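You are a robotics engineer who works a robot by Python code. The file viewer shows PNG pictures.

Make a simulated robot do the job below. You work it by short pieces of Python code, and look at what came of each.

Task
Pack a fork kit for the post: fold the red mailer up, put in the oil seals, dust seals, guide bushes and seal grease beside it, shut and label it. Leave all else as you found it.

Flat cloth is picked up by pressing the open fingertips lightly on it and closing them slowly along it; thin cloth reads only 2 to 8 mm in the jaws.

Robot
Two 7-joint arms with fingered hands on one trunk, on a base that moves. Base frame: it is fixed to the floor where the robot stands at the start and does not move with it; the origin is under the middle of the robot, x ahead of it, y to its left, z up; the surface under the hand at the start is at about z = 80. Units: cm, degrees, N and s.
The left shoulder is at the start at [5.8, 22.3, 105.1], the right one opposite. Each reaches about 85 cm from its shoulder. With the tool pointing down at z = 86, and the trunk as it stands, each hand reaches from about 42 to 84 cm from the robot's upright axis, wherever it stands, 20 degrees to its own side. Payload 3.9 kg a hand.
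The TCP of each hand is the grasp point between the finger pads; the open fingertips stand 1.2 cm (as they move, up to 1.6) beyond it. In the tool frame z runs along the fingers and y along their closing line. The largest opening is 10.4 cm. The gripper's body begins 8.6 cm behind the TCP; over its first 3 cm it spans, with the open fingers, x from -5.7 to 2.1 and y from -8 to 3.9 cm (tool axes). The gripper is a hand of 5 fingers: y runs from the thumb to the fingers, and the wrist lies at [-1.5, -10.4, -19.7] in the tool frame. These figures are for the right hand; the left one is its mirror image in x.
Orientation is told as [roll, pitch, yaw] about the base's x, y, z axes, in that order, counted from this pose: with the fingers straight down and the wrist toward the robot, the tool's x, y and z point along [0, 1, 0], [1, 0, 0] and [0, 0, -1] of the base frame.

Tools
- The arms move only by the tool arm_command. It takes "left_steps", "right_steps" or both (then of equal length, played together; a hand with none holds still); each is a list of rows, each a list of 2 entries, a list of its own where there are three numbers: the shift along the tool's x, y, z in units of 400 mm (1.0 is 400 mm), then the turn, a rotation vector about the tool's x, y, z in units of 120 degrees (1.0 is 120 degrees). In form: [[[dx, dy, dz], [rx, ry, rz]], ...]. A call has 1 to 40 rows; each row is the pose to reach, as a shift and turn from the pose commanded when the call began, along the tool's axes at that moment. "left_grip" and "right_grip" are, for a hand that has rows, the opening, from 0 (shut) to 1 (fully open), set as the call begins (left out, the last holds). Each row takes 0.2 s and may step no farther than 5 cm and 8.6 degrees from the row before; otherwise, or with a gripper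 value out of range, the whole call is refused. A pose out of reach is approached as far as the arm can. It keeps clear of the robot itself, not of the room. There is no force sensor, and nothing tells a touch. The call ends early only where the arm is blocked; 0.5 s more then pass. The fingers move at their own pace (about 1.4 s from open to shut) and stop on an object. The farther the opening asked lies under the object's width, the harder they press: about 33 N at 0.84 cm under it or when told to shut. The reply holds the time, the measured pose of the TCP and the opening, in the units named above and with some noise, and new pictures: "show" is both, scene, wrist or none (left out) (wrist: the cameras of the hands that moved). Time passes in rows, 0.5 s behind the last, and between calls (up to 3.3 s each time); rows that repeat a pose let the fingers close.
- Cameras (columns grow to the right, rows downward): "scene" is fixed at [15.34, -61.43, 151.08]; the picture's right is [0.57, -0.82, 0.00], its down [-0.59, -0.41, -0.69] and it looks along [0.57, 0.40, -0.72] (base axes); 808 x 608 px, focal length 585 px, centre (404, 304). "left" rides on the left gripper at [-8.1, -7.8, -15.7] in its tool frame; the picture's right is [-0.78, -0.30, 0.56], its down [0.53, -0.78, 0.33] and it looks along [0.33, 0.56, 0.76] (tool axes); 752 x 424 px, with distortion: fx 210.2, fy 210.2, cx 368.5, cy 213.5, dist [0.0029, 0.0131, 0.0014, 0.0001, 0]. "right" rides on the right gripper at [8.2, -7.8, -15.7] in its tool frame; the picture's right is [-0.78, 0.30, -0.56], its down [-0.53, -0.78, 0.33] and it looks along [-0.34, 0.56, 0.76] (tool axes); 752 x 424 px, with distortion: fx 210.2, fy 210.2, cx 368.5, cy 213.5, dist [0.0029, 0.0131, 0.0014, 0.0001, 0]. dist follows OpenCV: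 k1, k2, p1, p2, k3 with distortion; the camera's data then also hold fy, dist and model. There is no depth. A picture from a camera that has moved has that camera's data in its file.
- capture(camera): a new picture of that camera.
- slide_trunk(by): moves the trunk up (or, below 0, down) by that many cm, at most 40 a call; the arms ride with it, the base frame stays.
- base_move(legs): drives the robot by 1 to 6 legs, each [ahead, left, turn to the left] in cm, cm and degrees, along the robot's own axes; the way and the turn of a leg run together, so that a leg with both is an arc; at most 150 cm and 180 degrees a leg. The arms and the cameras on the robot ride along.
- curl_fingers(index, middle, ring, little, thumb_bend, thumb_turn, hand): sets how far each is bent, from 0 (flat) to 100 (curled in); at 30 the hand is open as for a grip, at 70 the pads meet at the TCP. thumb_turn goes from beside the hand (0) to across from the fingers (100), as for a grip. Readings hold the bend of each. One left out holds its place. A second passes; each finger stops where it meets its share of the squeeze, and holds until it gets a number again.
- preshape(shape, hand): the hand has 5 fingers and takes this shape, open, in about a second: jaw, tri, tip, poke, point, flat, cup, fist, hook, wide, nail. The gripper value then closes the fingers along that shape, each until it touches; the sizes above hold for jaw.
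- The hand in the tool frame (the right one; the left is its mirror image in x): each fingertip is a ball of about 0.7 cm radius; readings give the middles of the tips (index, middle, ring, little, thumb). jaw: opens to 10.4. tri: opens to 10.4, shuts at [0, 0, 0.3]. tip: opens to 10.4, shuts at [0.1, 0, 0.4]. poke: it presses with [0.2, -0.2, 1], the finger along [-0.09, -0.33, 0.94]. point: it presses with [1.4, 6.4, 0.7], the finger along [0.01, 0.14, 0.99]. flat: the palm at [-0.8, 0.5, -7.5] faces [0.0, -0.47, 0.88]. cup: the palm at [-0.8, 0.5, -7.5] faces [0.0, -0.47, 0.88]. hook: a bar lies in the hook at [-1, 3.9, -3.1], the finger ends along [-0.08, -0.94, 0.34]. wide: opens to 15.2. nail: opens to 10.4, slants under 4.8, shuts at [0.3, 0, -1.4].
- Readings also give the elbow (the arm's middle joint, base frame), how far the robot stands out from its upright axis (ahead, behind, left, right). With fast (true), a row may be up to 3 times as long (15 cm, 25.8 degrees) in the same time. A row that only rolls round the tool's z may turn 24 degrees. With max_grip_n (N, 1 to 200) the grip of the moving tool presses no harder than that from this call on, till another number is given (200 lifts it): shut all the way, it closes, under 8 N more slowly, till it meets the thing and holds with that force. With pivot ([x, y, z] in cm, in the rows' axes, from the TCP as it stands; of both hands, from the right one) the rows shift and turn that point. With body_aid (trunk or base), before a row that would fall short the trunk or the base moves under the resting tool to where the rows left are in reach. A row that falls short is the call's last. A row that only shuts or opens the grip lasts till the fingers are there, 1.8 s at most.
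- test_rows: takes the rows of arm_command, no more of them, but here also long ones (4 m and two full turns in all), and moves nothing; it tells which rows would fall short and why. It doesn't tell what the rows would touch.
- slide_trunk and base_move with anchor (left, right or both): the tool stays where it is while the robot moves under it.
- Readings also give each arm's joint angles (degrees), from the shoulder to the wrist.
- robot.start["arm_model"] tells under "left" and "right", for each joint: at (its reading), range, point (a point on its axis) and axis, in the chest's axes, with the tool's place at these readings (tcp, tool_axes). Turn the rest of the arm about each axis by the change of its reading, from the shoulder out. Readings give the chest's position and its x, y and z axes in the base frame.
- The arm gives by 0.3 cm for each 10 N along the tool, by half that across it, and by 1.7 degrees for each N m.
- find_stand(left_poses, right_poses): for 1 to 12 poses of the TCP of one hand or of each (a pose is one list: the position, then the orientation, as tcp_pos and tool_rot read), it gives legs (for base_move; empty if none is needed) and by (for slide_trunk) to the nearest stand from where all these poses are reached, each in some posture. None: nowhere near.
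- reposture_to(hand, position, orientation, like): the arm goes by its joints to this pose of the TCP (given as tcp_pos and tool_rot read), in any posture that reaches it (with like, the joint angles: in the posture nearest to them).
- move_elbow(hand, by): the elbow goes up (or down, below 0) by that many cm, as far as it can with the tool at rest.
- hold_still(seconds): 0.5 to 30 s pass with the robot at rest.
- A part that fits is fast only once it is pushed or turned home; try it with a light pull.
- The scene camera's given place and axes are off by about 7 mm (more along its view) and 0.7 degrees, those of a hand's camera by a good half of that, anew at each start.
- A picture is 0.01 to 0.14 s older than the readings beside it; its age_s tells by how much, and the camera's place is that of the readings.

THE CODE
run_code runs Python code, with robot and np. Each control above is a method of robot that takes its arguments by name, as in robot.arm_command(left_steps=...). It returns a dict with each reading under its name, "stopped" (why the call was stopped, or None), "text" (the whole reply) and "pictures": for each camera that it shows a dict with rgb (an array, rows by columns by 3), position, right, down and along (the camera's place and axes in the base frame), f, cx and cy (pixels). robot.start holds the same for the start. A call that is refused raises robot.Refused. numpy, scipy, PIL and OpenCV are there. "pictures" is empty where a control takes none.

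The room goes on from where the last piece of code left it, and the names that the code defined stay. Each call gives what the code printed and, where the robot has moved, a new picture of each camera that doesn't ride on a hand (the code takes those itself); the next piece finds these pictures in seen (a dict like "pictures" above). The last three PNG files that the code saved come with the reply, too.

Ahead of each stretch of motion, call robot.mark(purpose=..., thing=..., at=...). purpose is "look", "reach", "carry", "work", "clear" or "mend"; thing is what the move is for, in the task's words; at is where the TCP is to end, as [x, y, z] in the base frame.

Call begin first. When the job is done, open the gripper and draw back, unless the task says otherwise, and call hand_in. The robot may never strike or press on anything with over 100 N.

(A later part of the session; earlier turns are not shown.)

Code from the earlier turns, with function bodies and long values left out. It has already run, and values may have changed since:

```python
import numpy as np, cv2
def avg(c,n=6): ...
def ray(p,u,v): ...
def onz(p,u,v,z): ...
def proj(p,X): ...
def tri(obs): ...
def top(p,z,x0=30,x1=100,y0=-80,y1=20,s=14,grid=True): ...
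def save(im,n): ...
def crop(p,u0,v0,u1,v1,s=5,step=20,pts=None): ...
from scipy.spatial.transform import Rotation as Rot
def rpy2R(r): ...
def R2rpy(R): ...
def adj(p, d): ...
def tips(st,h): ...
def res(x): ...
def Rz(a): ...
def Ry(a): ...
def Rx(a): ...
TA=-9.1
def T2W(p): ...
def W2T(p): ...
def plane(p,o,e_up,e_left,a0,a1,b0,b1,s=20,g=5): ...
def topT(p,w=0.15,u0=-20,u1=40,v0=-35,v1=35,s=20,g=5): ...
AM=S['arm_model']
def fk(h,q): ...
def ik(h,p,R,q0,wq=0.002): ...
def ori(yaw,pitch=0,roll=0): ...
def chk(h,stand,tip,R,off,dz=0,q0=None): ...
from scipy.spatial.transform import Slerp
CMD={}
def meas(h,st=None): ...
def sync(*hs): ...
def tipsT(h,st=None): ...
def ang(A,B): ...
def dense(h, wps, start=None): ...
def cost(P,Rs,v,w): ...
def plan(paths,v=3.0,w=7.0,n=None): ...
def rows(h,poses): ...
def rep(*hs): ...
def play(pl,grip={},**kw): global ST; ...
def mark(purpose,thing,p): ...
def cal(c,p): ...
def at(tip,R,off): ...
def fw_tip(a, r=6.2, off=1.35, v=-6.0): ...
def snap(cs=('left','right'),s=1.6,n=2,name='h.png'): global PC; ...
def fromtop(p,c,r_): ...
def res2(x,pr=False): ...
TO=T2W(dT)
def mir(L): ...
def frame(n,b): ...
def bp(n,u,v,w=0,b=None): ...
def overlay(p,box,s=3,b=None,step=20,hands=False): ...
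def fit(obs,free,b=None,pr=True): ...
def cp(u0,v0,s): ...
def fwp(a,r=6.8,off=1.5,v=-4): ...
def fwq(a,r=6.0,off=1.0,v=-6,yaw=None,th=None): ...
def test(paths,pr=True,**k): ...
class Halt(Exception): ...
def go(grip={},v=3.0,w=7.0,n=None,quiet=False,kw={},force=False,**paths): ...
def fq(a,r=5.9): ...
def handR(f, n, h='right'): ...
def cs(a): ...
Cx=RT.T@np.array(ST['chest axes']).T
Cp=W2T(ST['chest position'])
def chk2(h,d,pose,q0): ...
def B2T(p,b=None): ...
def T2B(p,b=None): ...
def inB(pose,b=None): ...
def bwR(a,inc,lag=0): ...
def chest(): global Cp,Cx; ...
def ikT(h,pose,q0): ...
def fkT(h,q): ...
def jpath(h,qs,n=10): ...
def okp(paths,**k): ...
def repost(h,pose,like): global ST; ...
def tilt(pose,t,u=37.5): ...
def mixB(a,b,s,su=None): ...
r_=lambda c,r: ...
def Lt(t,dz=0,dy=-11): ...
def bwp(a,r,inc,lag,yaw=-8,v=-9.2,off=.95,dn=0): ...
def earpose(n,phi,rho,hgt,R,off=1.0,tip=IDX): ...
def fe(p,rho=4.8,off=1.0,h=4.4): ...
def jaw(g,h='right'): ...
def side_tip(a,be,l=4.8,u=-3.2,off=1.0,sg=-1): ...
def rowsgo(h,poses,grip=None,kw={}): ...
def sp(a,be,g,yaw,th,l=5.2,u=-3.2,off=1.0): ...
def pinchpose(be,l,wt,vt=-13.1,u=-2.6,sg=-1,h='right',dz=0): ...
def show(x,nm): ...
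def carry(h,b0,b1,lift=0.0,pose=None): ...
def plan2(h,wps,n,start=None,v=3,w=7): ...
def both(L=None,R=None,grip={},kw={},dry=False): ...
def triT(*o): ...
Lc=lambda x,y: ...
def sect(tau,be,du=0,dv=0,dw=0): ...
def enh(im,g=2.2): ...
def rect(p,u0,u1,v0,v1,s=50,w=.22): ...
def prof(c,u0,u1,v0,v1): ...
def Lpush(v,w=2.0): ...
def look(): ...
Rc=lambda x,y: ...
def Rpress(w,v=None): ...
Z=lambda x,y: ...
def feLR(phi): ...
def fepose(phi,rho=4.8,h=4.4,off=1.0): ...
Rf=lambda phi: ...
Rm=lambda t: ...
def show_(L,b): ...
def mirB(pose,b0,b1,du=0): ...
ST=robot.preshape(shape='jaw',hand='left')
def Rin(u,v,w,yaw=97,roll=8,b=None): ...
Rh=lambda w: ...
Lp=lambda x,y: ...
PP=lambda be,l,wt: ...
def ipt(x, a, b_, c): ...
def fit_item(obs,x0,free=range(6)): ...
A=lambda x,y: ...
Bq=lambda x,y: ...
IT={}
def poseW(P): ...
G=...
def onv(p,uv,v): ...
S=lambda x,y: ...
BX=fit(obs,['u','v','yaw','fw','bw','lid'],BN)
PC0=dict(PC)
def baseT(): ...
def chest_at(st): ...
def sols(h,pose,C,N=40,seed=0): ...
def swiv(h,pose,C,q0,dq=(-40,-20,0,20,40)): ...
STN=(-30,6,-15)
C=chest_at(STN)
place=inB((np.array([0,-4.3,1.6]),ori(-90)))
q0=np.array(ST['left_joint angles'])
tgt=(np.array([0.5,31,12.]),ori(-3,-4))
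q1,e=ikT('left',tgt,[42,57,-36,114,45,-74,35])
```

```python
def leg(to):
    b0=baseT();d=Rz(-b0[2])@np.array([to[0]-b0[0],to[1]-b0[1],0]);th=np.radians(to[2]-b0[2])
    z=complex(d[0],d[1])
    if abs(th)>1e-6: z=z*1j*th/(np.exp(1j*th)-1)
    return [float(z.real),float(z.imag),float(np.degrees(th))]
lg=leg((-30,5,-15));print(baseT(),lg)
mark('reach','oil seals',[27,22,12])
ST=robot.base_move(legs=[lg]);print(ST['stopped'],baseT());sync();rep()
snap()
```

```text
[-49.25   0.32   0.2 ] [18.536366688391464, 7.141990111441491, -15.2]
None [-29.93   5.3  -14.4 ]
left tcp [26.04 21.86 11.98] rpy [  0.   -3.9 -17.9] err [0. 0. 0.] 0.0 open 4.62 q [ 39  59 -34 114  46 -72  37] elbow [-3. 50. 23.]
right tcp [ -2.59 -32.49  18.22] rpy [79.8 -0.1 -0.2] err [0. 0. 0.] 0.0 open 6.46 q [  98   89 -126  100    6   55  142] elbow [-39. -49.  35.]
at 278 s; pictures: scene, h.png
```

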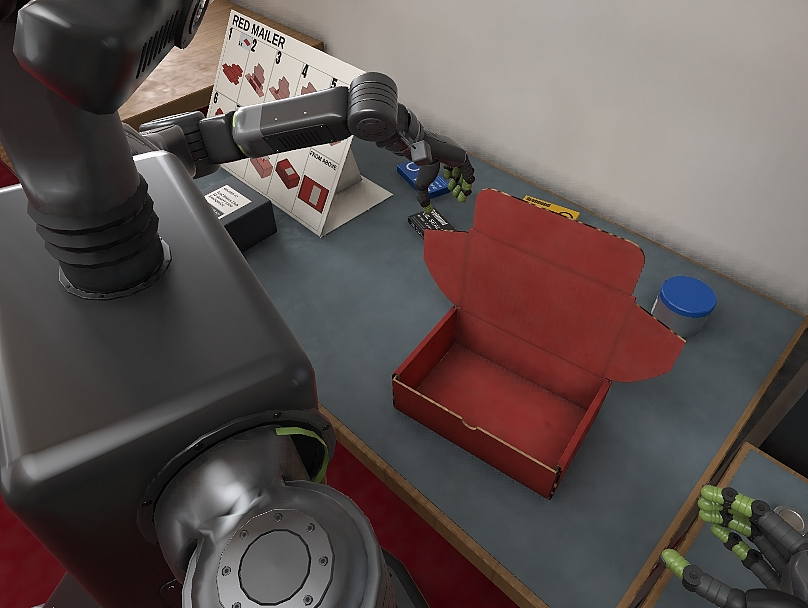

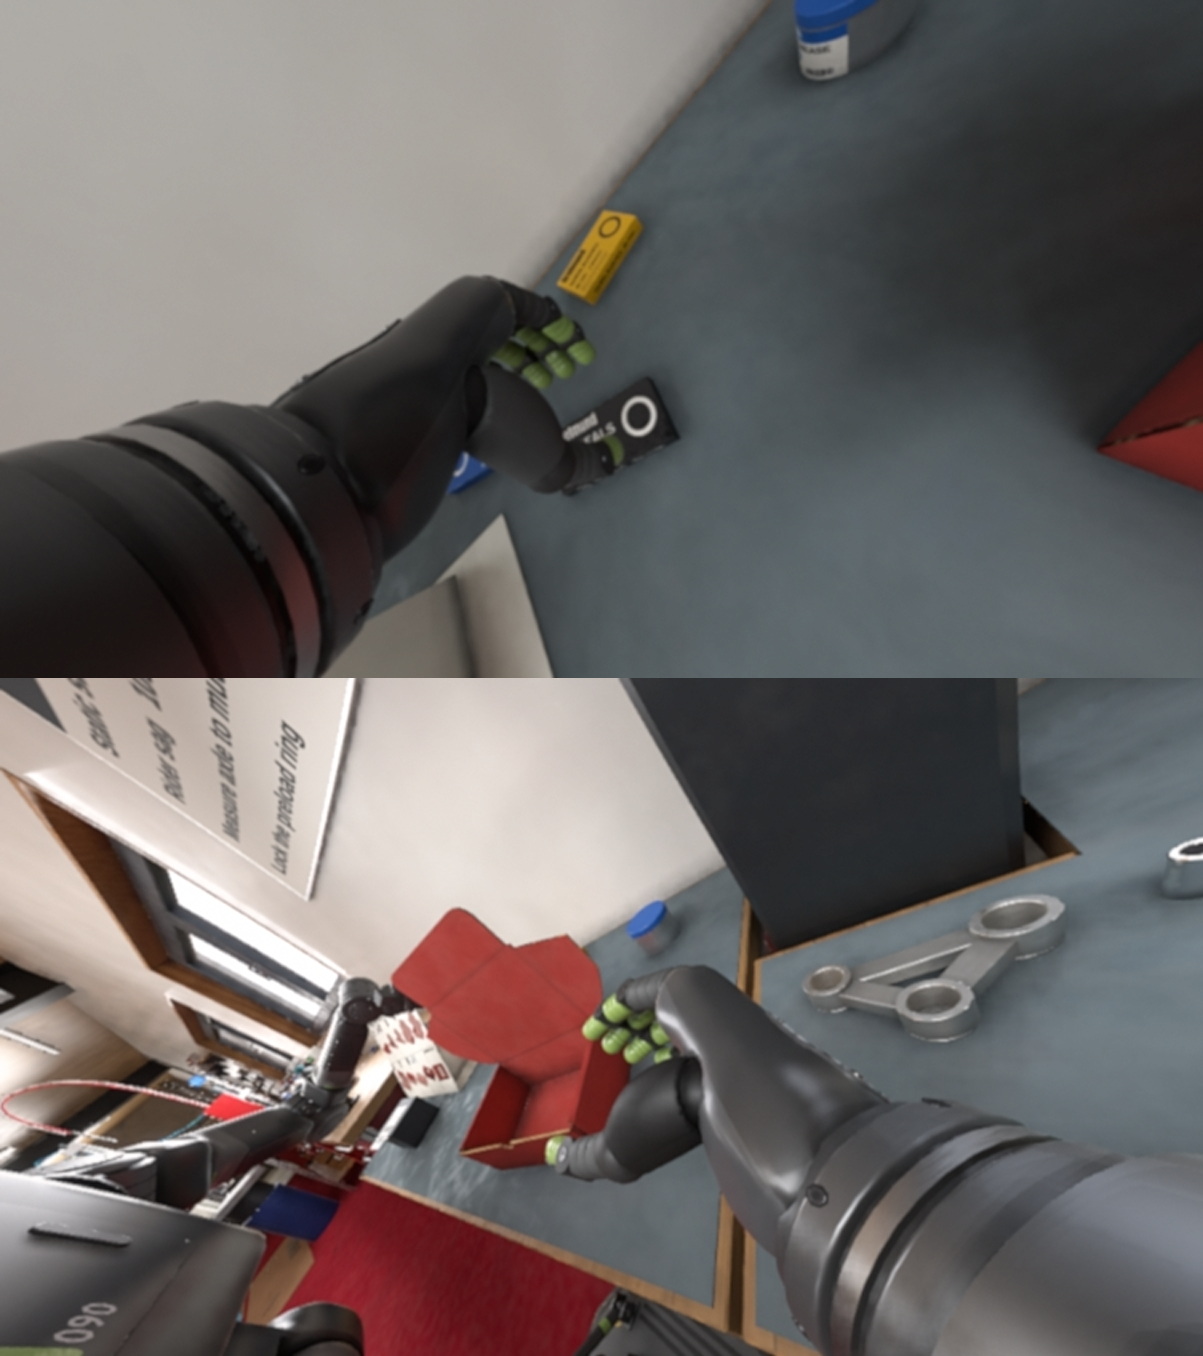

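```python
def item_ov(p,box,s=5,names=None,im=None):
    u0,v0,u1,v1=box
    if im is None: im=enh(crop(p,*box,s,20),1.3)
    for n in names or IT:
        x=IT[n]
        if n=='tin': L=[np.array([[x[0]+x[3]/2*np.cos(t),x[1]+x[3]/2*np.sin(t),h] for t in np.linspace(0,2*np.pi,25)]) for h in (0,x[5])]
        else: L=[np.array([ipt(x,a,b_,c) for a,b_ in [(-1,-1),(-1,1),(1,1),(1,-1),(-1,-1)]]) for c in (0,1)]
        for D in L:
            uv=(proj(p,T2W(D))-[u0,v0]+.5)*s
            cv2.polylines(im,[uv.astype(np.int32)],False,(0,255,255),1,cv2.LINE_AA)
    return im
snap((),n=8)
save(item_ov(PC['left'],(260,110,460,340),5),'o.png')
save(np.hstack([item_ov(PC0['left'],(290,20,430,180),6),cv2.resize(enh(crop(PC['left'],480,0,560,60,8),1.3),(1280,960))[:,:700]]),'o2.png')
```

```text
at 278 s; pictures: o.png, o2.png
```

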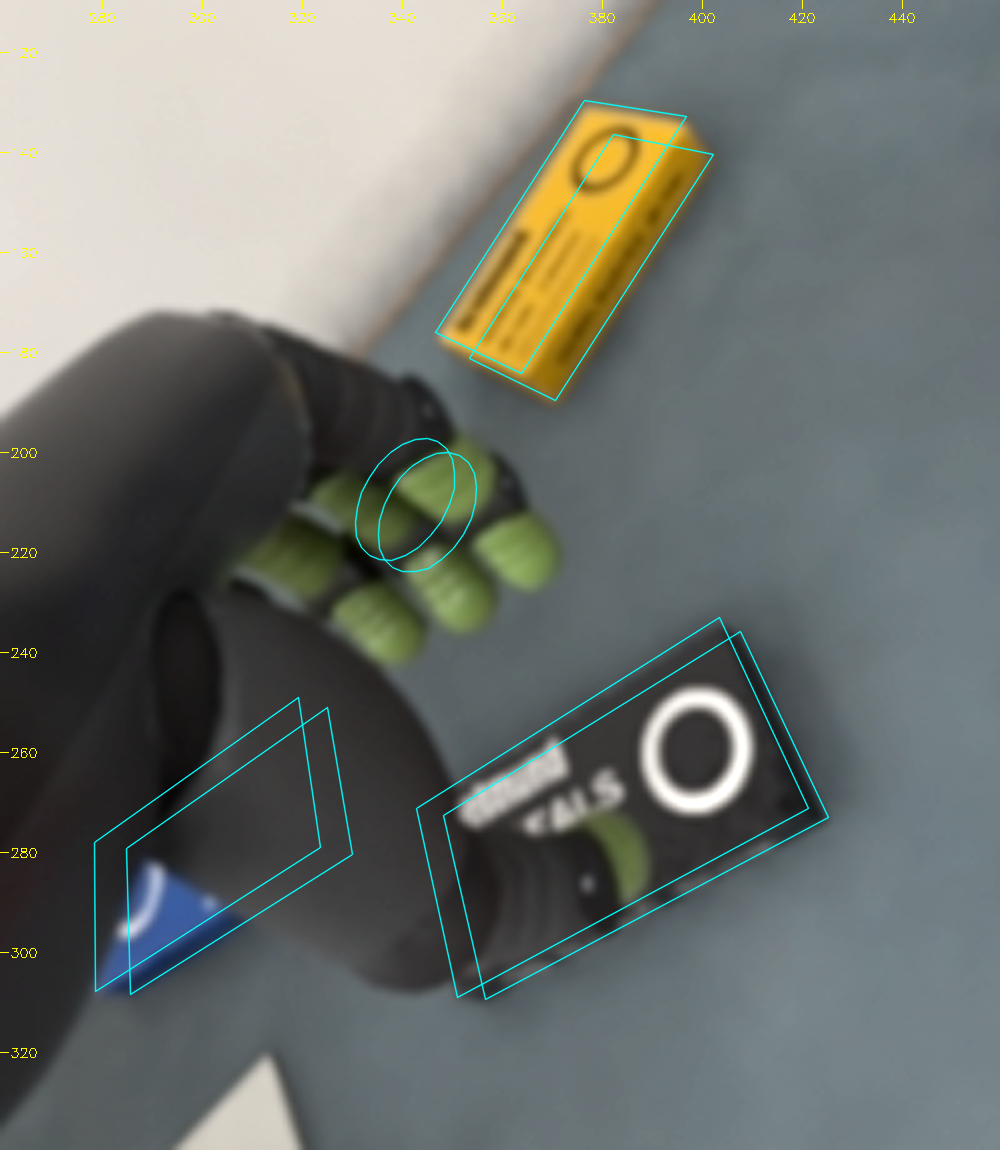

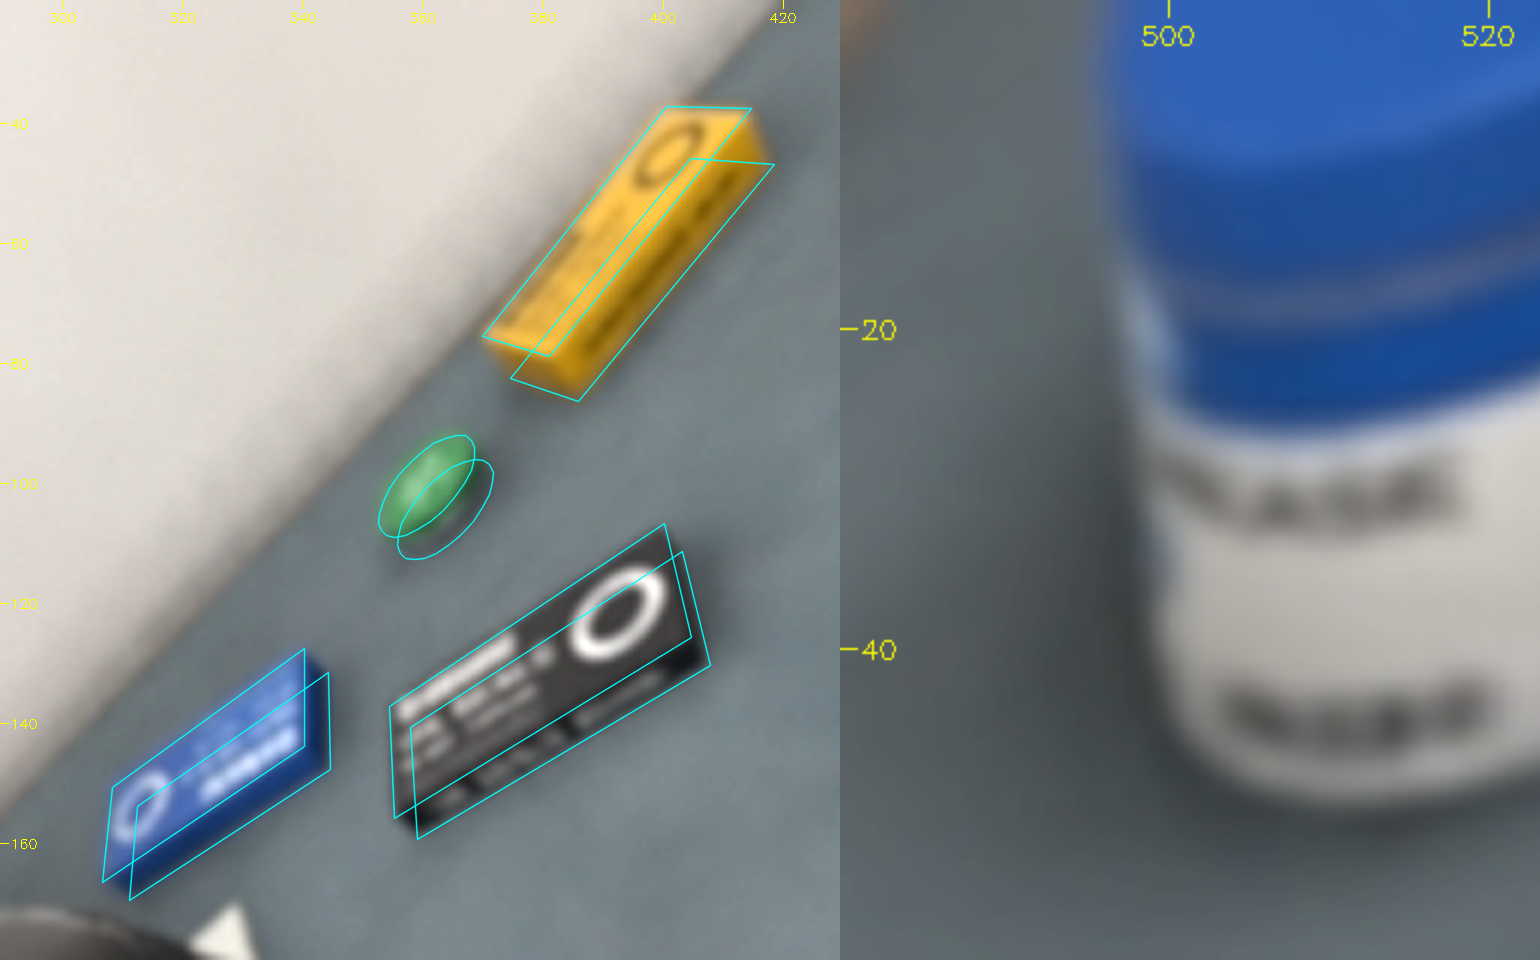

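```python
def grasp(n,dx=-.3,w=1.32,dyaw=0,pitch=0,roll=12,sh=(0,0)):
    x=IT[n];return (np.array([x[0]+sh[0],x[1]+sh[1],0])+Rz(x[2])@np.array([0,dx,0])+[0,0,w],ori(x[2]+dyaw,pitch,roll))
def placed(n,Gp,uB,vB,w,yawB=-90):
    x=IT[n];Q=Rz(BX['yaw']+yawB-x[2]);return (B2T([uB,vB,w])+Q@(Gp[0]-[x[0],x[1],0]),Q@Gp[1])
Gk=grasp('black',dx=-.3,w=1.4,sh=(-.1,.15))
print([(Gk[0]+Gk[1]@t).round(2) for t in jaw(.8,'left')])
wps=[(Gk[0]+[0,0,5],Gk[1]),Gk]
mark('reach','oil seals',Gk[0])
go(left=wps,grip={'left':.82},v=2.2)
snap(('left',))
save(item_ov(PC['left'],(290,170,450,320),6),'o.png')
print(tipsT('left').round(2))
```

```text
[array([34.22, 24.07,  0.9 ]), array([34.75, 25.65,  1.24]), array([25.07, 27.44,  1.16])]
left tcp [29.72 25.95  1.72] rpy [ 12.    0.  -16.9] err [-0.04 -0.    0.32] 0.0 open 8.51 q [ 37  53 -42 100  31 -67  31] elbow [-3. 47. 20.]
[[34.19 24.09  1.14]
 [34.82 25.58  1.52]
 [35.26 27.15  2.14]
 [35.36 28.23  3.99]
 [24.85 27.41  1.45]]
at 280 s; pictures: scene, h.png, o.png
```

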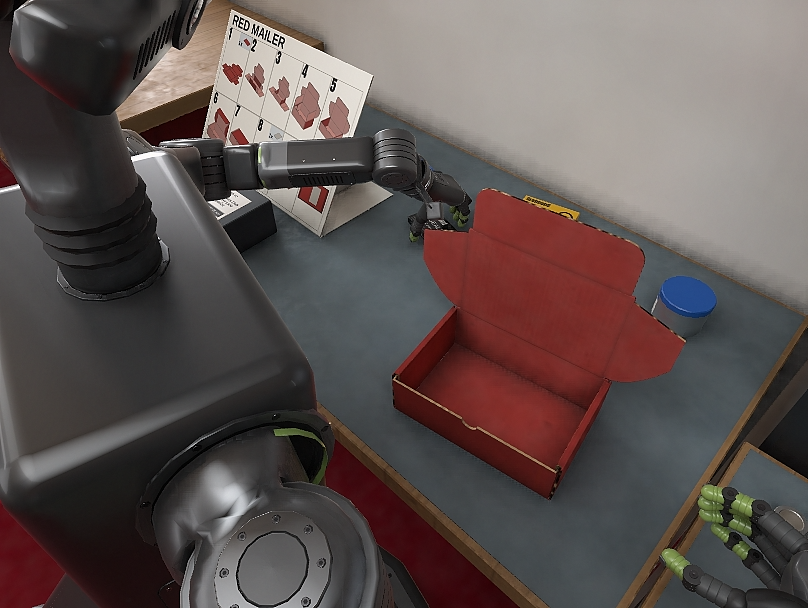

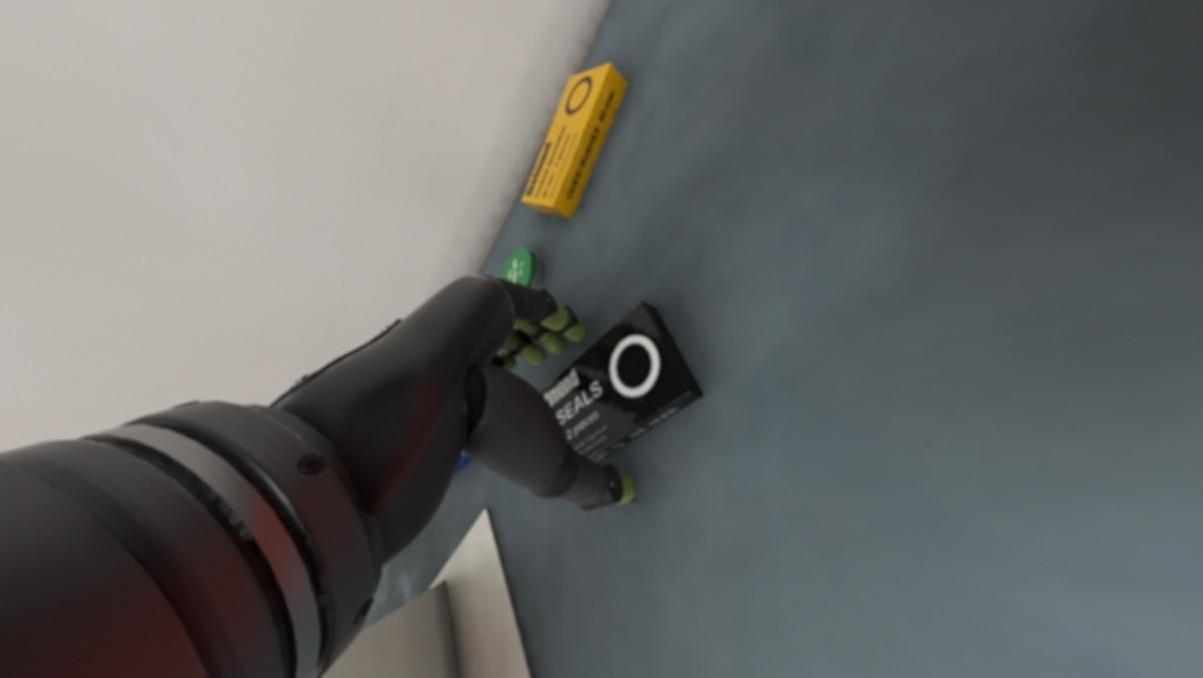

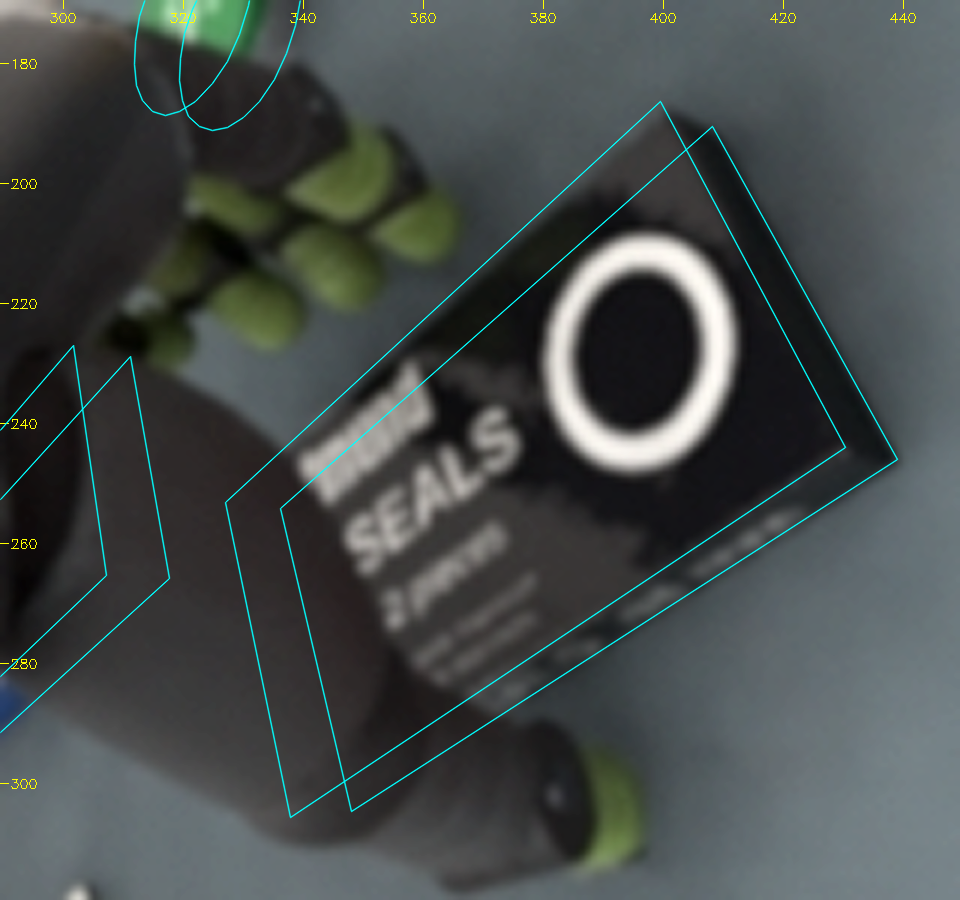

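```python
Gk=grasp('black',dx=-.3,w=1.02,pitch=-1.2,sh=(.05,.1))
both([Gk]*4,grip={'left':.4},kw=dict(max_grip_n=16))
print(tipsT('left').round(2))
Gm=meas('left')
snap(('left',))
```

```text
left tcp [30.08 26.14  1.31] rpy [ 12.1  -1.2 -16.9] err [0.16 0.23 0.29] 0.1 open 5.34 q [ 36  53 -42  99  30 -65  31] elbow [-3. 47. 20.]
[[33.29 24.68  0.88]
 [33.8  26.23  1.25]
 [33.82 27.81  2.12]
 [34.29 28.87  3.4 ]
 [26.77 27.08  0.96]]
at 281 s; pictures: scene, h.png
```

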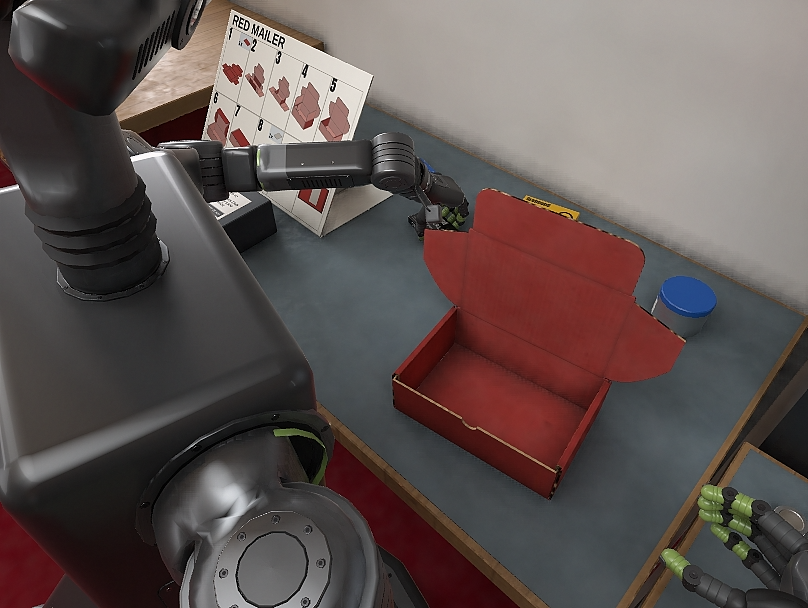

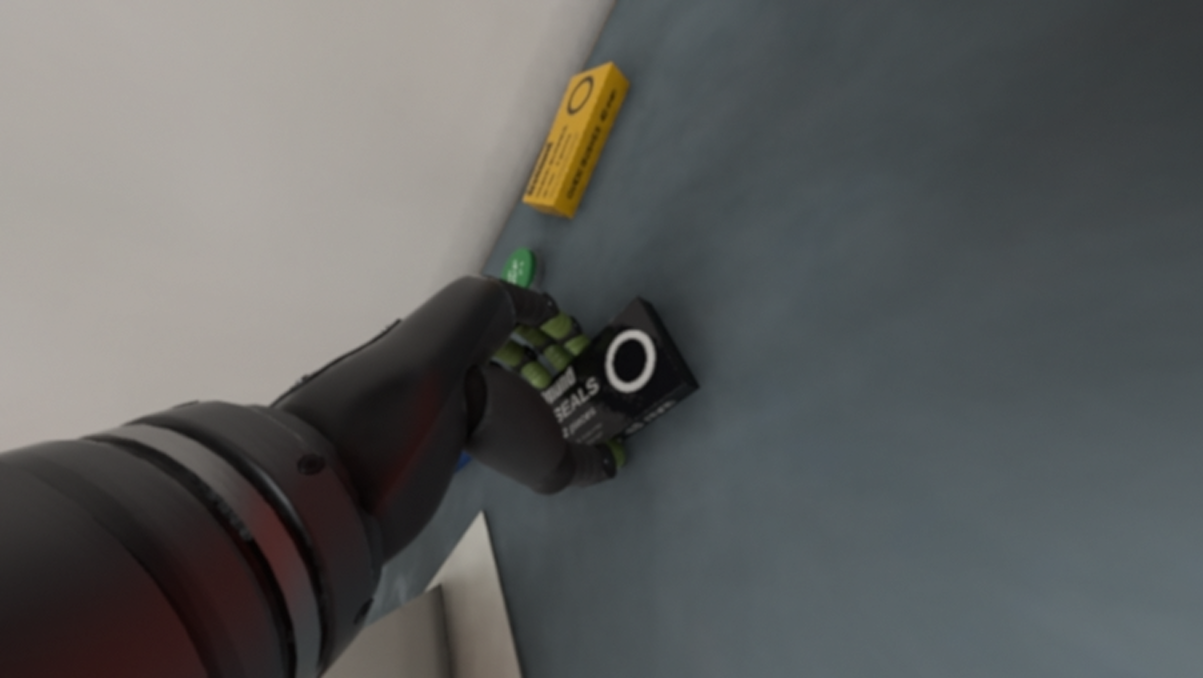

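```python
CMD['left']=(CMD['left'][0]+[.1,.12,.28],CMD['left'][1]);Gk=CMD['left']
IT['black'][:2]=Gk[0][:2]+(Rz(-17)@np.array([0,.15,0]))[:2]
Pk=placed('black',Gk,.5,-3.9,.3)
def via(Gp,Pp,hov=4.5,first=None):
    sl=Slerp([0,1],Rot.from_matrix([Gp[1],Pp[1]]));Rr=lambda t:sl(t).as_matrix()
    pb=T2B(Pp[0])
    return (first or [(Gp[0]+[-.5,0,4],Rr(.03))])+[(np.array([22,23.5,10.]),Rr(.55)),(np.array([12,22,11.]),Rr(.95)),(np.array([3.6,18.5,11.2]),Rr(1)),(B2T([pb[0]-1.4,max(11,pb[1]+5),11.3]),Rr(1)),(B2T([pb[0]-.6,pb[1]+.8,10.3]),Rr(1)),(Pp[0]+[0,0,hov],Rr(1))]
wps=via(Gk,Pk)
print(T2B(Pk[0]),test({'left':wps},v=3.2,w=7.5))
mark('carry','oil seals',Pk[0])
go(left=wps,v=3.2,w=7.5)
snap(('left',))
save(crop(PC['scene'],360,160,700,510,3),'o.png')
```

```text
24 rows: left hand would fall short: row 13, 14, 15, 16, 17 (row 13: joint 4 at its end (1 is at the shoulder); short by 1.6 cm and 1.0 degrees; another posture of the arm reaches the last pose; with body_aid the robot looks for a place from which the rows are in reach)
[ 0.35 -3.9   1.6 ] False
24 rows: left hand would fall short: row 13, 14, 15, 16, 17 (row 13: joint 4 at its end (1 is at the shoulder); short by 1.6 cm and 1.0 degrees; another posture of the arm reaches the last pose; with body_aid the robot looks for a place from which the rows are in reach)
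Traceback (most recent call last):
  File "code166", line 12, in <module>
    go(left=wps,v=3.2,w=7.5)
    ~~^^^^^^^^^^^^^^^^^^^^^^
  File "code24", line 10, in go
    if not force and not test(paths,pr=False,v=v,w=w,n=n): raise Halt('not in reach')
                                                           ^^^^^^^^^^^^^^^^^^^^^^^^^^
Halt: not in reach
at 281 s; pictures: scene
```

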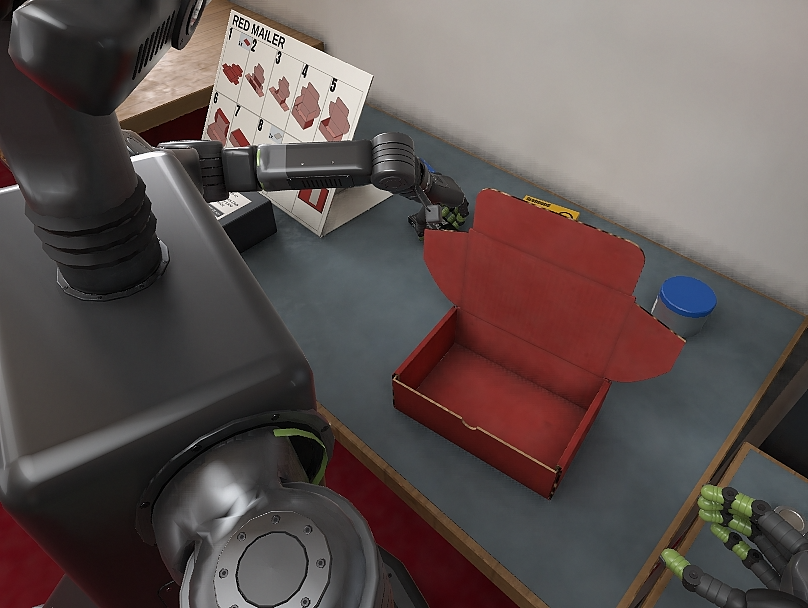

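```python
def via(Gp,Pp,hov=4.5,first=None,roll=12):
    Rp=Pp[1];r=R2rpy(Rp);g=R2rpy(Gp[1]);pb=T2B(Pp[0])
    O=lambda t,ro:ori(g[2]+(r[2]-g[2])*t,r[1],ro)
    return (first or [(Gp[0]+[-.5,0,4],O(.03,roll))])+[(np.array([22,23.5,10.]),O(.55,8)),(np.array([12,22,11.5]),O(.95,2)),(B2T([pb[0]-.2+0,24.5,12]),O(1,-2)),(B2T([pb[0]-.7,max(12,pb[1]+7),12]),O(1,0)),(B2T([pb[0]-.6,pb[1]+.8,10.5]),O(1,roll-2)),(Pp[0]+[0,0,hov],Rp)]
wps=via(Gk,Pk)
mark('carry','oil seals',Pk[0])
go(left=wps,v=3.2,w=7.5)
snap(('left',))
save(crop(PC['scene'],360,160,700,510,3),'o.png')
```

```text
left tcp [  6.89 -10.     6.15] rpy [ 11.7  -1.3 -81. ] err [-0.26 -0.13  0.05] 0.4 open 5.2 q [ 50  20 -66 115  37 -74   9] elbow [ 3. 29. 16.]
at 287 s; pictures: scene, h.png, o.png
```

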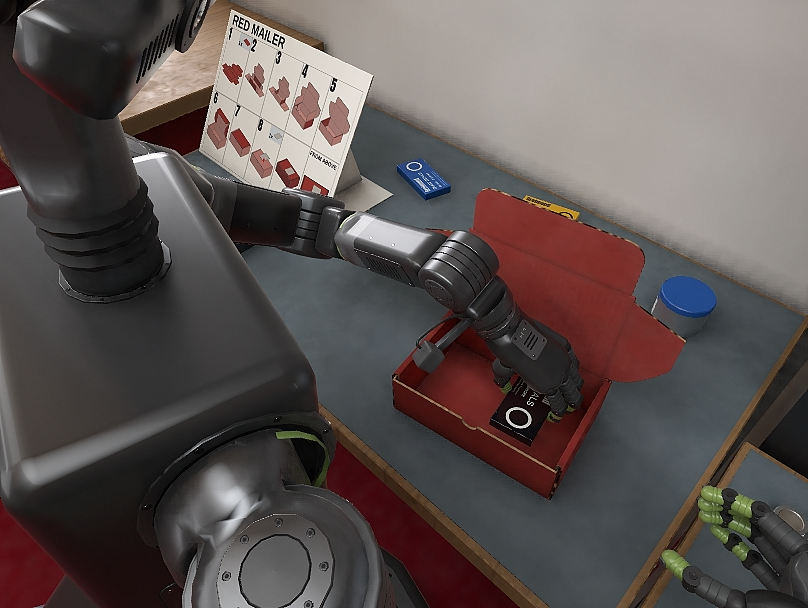

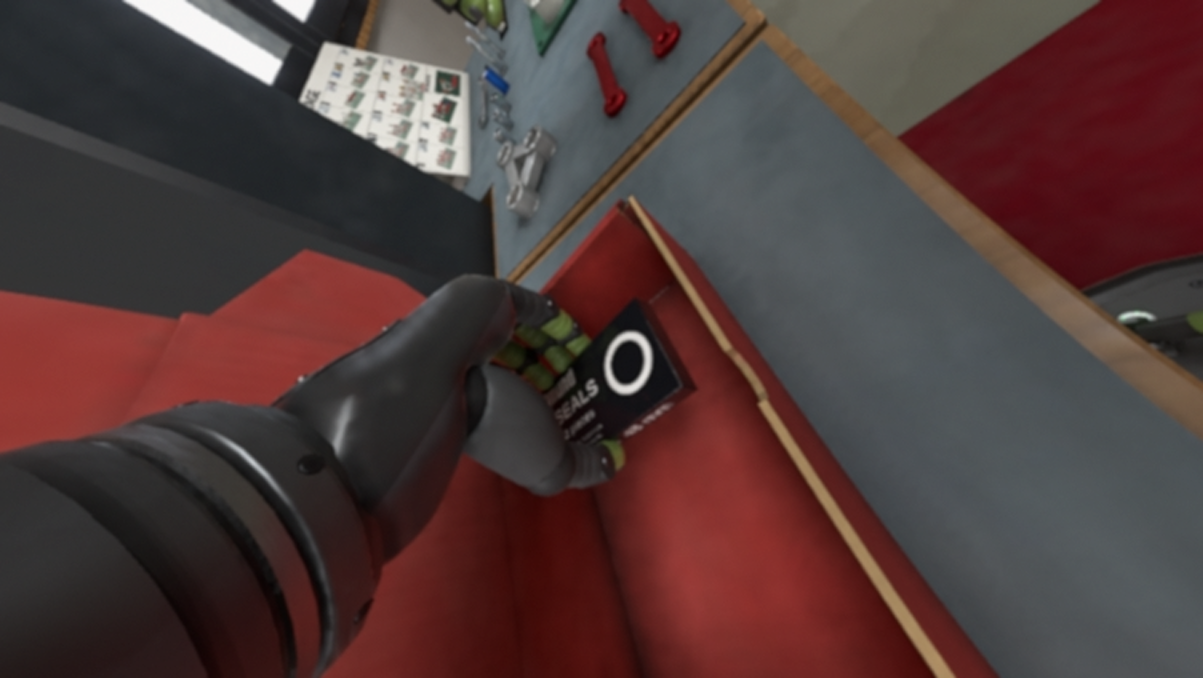

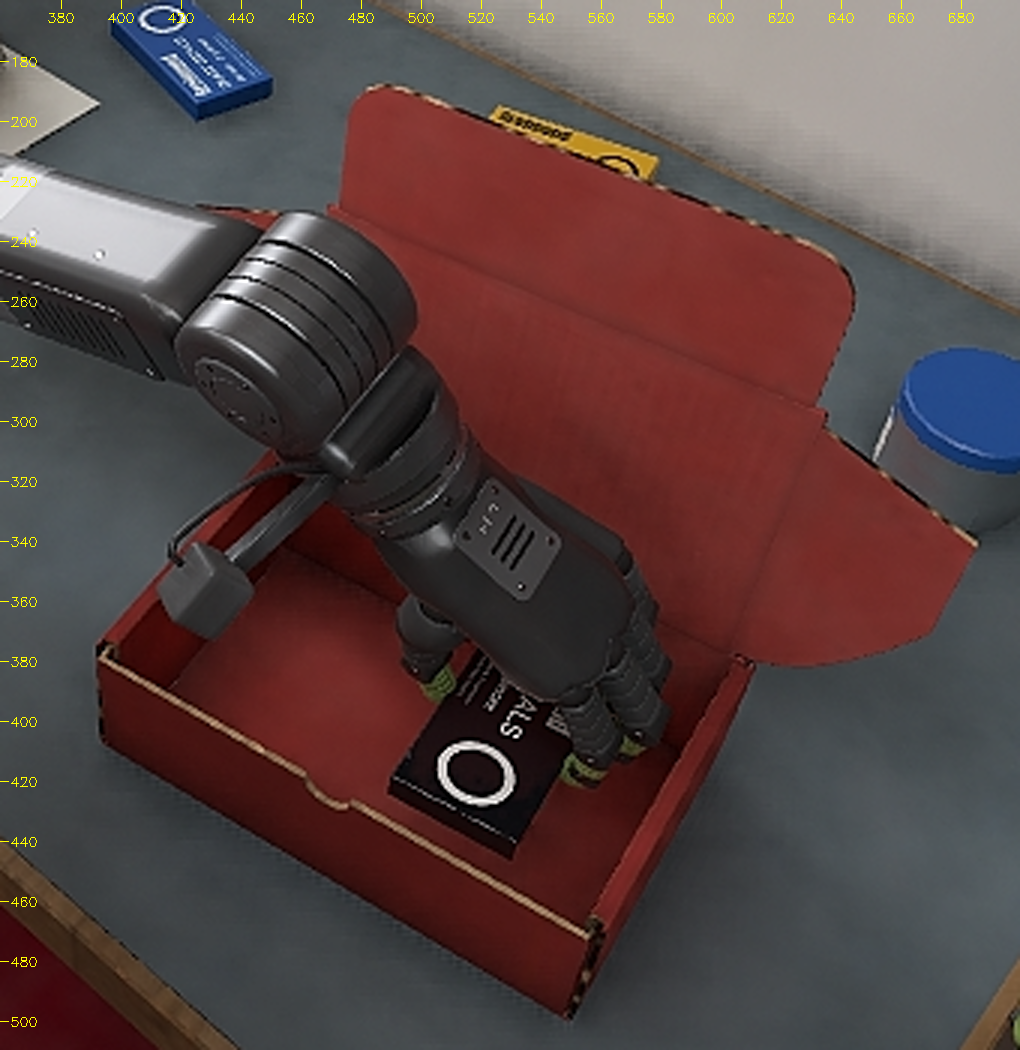

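```python
S=lambda x,y:(360+x/3-.5,160+y/3-.5)
print([T2B(W2T(onz(PC['scene'],*S(*q),TO[2]+6.15))).round(1) for q in [(392,775),(517,843)]])
X,r=tri([(PC0['left'],319/1.6,143/1.6),(PC0['scene'],374,75)]);print('card corner',W2T(X),r)
P2=(Pk[0]+[.15,.05,-.05],Pk[1])
go(left=[P2],v=1.8)
mark('clear','oil seals',P2[0])
both([P2]*2,grip={'left':.68})
snap(('left',))
```

```text
[array([-5.5, -1.3,  6.2]), array([-5.5, -7.2,  6.2])]
card corner [29.17 40.79 26.32] [array([-0.1,  0. ]), array([0.1, 0.1])]
left tcp [ 7.14 -9.91  1.66] rpy [ 12.1  -1.5 -80.7] err [-0.17 -0.09  0.11] 0.3 open 5.2 q [ 46  21 -69 111  32 -68   8] elbow [ 2. 30. 14.]
left tcp [ 7.25 -9.84  1.56] rpy [ 11.9  -1.2 -80.7] err [-0.05 -0.02  0.01] 0.1 open 6.34 q [ 46  21 -68 111  32 -69   8] elbow [ 2. 30. 14.]
at 291 s; pictures: scene, h.png
```

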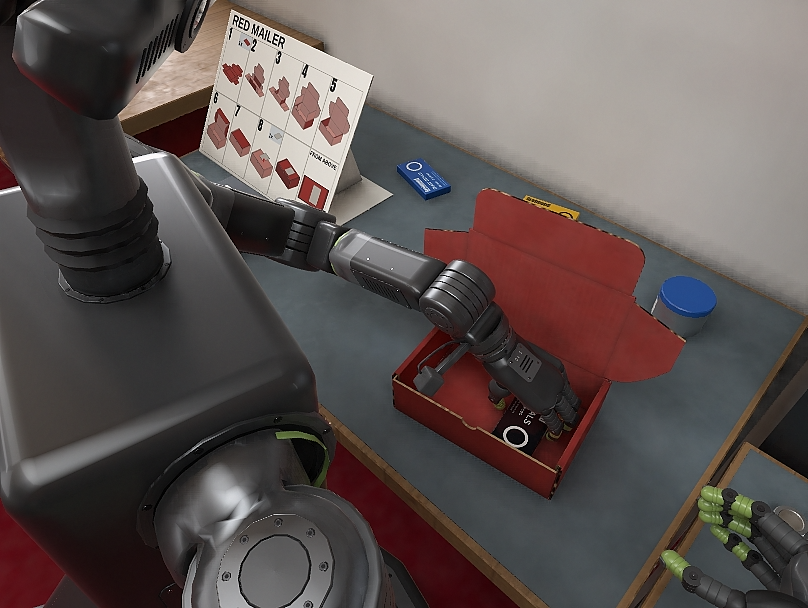

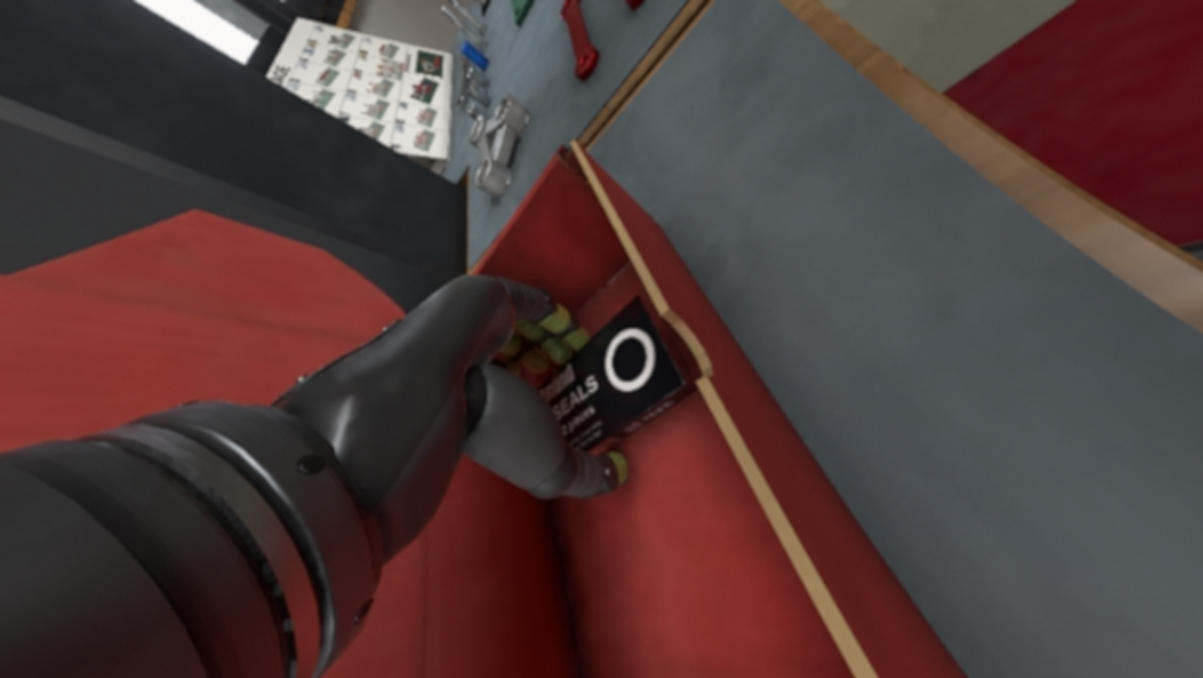

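```python
def back(Pp,Gp,last,roll=12):
    r=R2rpy(Pp[1]);g=R2rpy(Gp[1]);pb=T2B(Pp[0])
    O=lambda t,ro:ori(g[2]+(r[2]-g[2])*t,r[1]*t+g[1]*(1-t),ro)
    return [(Pp[0]+[0,0,3.5],Pp[1]),(B2T([pb[0]-.5,pb[1]+.6,10.2]),O(1,roll-2)),(B2T([-.3,max(12,pb[1]+7),11]),O(1,0)),(B2T([.4,24.5,11]),O(1,-2)),(np.array([12,22,11.]),O(.92,2)),(np.array([23,23.5,10.]),O(.55,8))]+last
Gb=grasp('blue',dx=-3.6,w=1.4,dyaw=17,pitch=-1.2,roll=12)
print(Gb[0],Gb[0]+Gb[1]@np.array([1.5,-10.4,-19.7]))
wps=back(P2,Gb,[(Gb[0]+[-2.5,-4,6],Gb[1])])
mark('reach','dust seals',Gb[0])
go(left=wps,v=3.4,w=7.5)
snap(('left',))
chest();pts=fk('left',ST['left_joint angles'])[2]@Cx.T+Cp;print(pts.round(1))
save(item_ov(PC['left'],(250,130,450,330),5),'o.png')
```

```text
[39.84 36.11  1.4 ] [29.04 33.46 20.76]
left tcp [37.4  32.14  7.34] rpy [11.8 -1.2 -0.1] err [ 0.06  0.04 -0.06] 0.3 open 7.31 q [ 50  50 -41  84  32 -73  33] elbow [ 1. 45. 22.]
[[-23.7  19.6  36.4]
 [-21.9  26.4  36.4]
 [-15.5  32.5  32. ]
 [  0.8  45.4  22.4]
 [  9.8  41.3  23. ]
 [ 26.5  29.8  26.3]
 [ 29.9  30.7  22.1]]
at 297 s; pictures: scene, h.png, o.png
```

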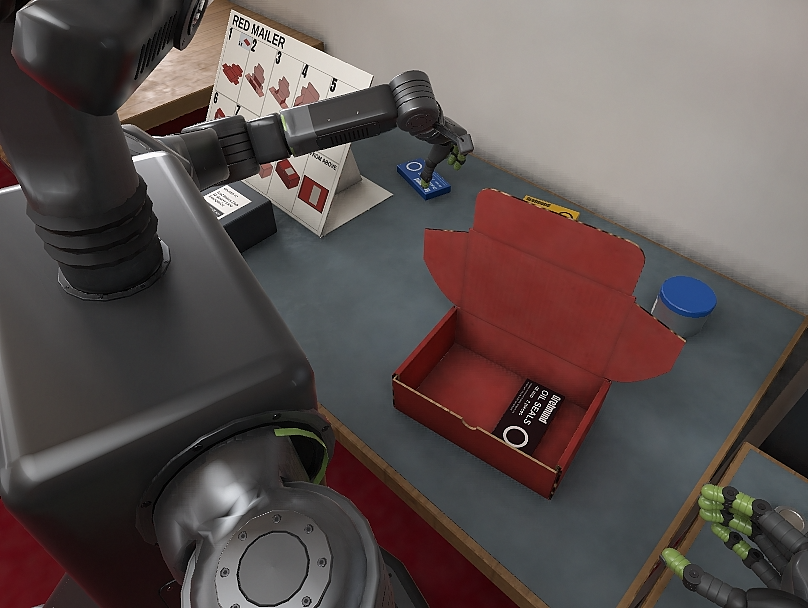

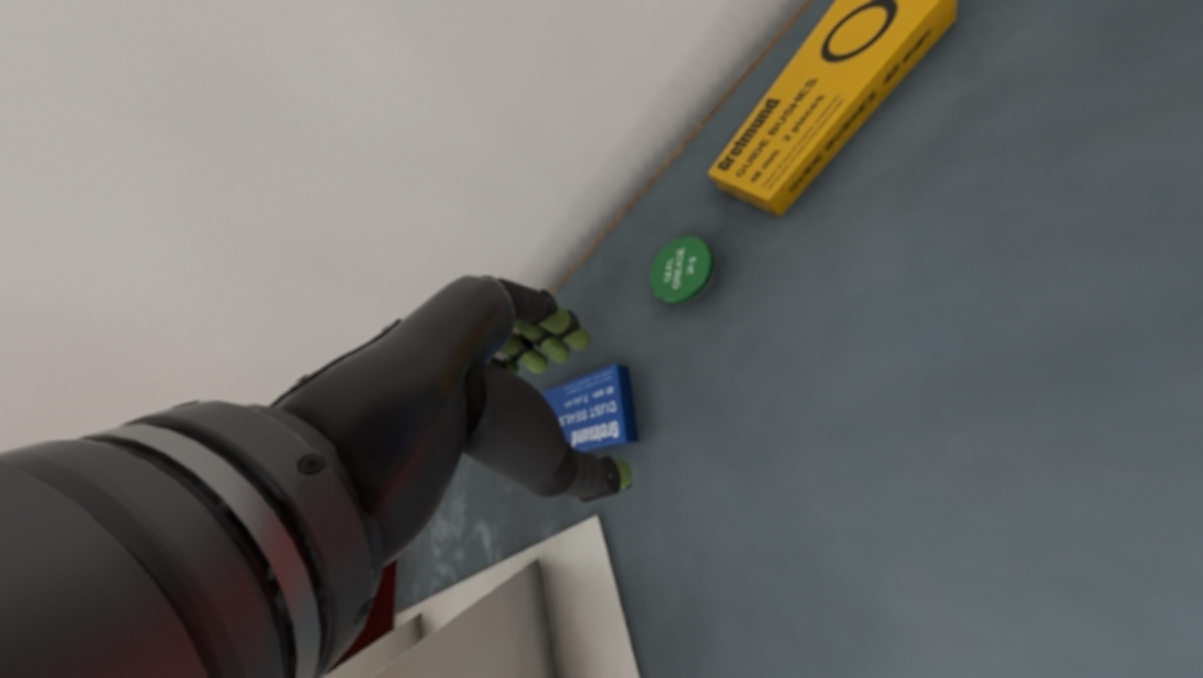

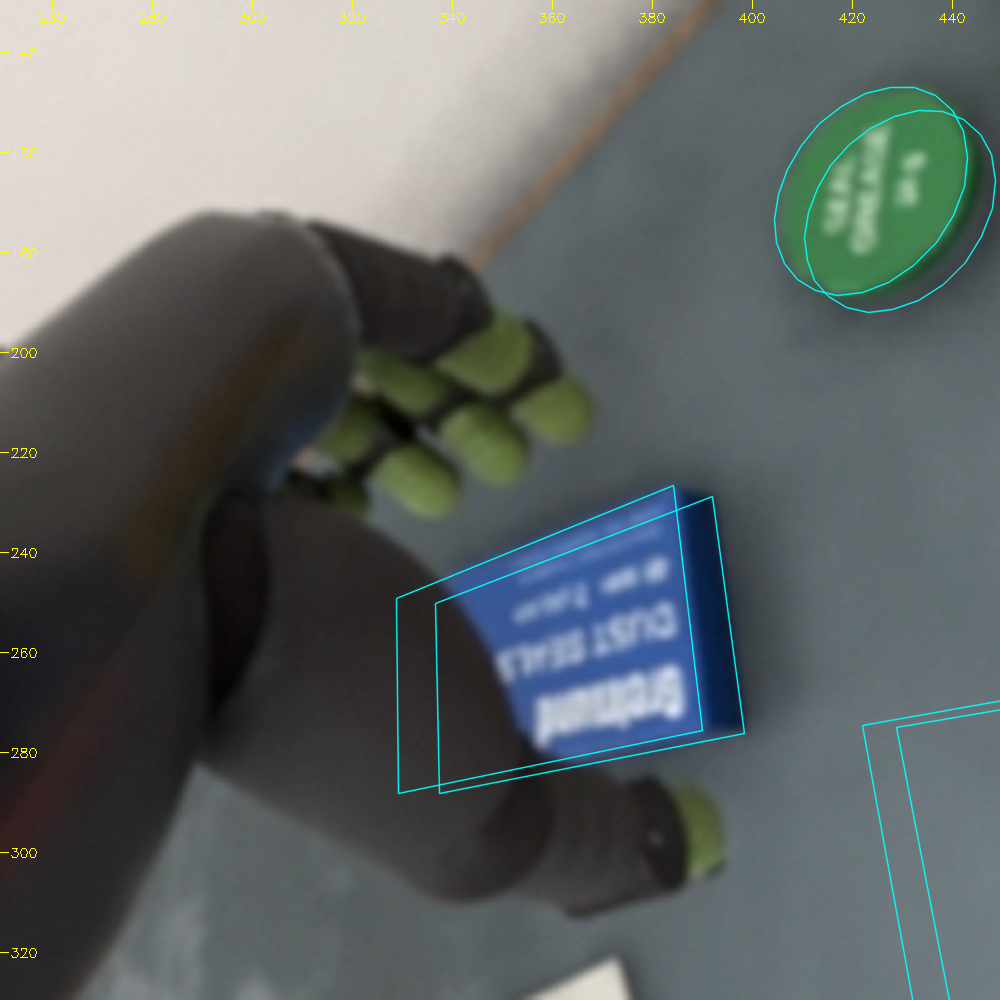

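```python
def card_clear(P,q0):
    q,e=ikT('left',P,q0);pts=fk('left',q)[2]@Cx.T+Cp
    F=np.linspace(pts[4],pts[5],40);E=np.linspace([14.4,41.3,0],[29.2,40.8,26.3],60)
    d=np.linalg.norm(F[:,None]-E[None],axis=2).min(1)
    return d.min().round(1),d[-1].round(1),pts[3].round(0)
qn=ST['left_joint angles']
for dx,dy,ro in [(-3.6,17,12),(-3.6,22,12),(-3.8,20,14),(-3.6,25,14)]:
    P=grasp('blue',dx=dx,w=1.4,dyaw=dy,pitch=-1.2,roll=ro);print(dx,dy,ro,card_clear(P,qn),card_clear(P,np.array(qn)+[10,15,-25,0,0,0,0]))
```

```text
-3.6 17 12 (np.float64(5.4), np.float64(7.8), array([ 1., 45., 21.])) (np.float64(5.2), np.float64(7.8), array([ 2., 46., 25.]))
-3.6 22 12 (np.float64(6.0), np.float64(8.8), array([ 1., 44., 21.])) (np.float64(5.8), np.float64(8.8), array([ 2., 45., 25.]))
-3.8 20 14 (np.float64(6.4), np.float64(9.3), array([ 1., 44., 21.])) (np.float64(6.2), np.float64(9.3), array([ 2., 45., 25.]))
-3.6 25 14 (np.float64(6.8), np.float64(10.1), array([ 2., 43., 21.])) (np.float64(6.6), np.float64(10.1), array([ 3., 45., 25.]))
at 297 s; pictures: none, as the robot has not moved
```

```python
Gb=grasp('blue',dx=-3.7,w=1.36,dyaw=20,pitch=-1.2,roll=13,sh=(.1,0))
go(left=[(Gb[0]+[0,-.4,3.2],Gb[1]),Gb],grip={'left':.92},v=2.0)
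print(tipsT('left').round(2))
both([Gb]*5,grip={'left':.4},kw=dict(max_grip_n=22))
print(tipsT('left').round(2))
snap(('left',))
save(item_ov(PC['left'],(290,170,450,330),6,['blue']),'o.png')
```

```text
left tcp [39.91 36.01  1.42] rpy [12.9 -1.3  2.9] err [-0.   -0.    0.06] 0.2 open 9.55 q [ 48  46 -42  70  28 -63  31] elbow [ 1. 44. 21.]
[[45.4  35.76  1.07]
 [45.33 37.43  1.41]
 [45.2  39.03  2.14]
 [44.76 40.04  4.08]
 [34.33 35.78  1.04]]
left tcp [39.88 36.04  1.46] rpy [13.  -1.3  2.9] err [-0.04  0.03  0.1 ] 0.2 open 5.22 q [ 48  46 -42  70  28 -63  31] elbow [ 1. 44. 21.]
[[43.21 35.75  1.01]
 [43.39 37.44  1.33]
 [43.6  38.98  2.21]
 [42.68 39.93  3.51]
 [36.38 35.83  1.08]]
at 300 s; pictures: scene, h.png, o.png
```

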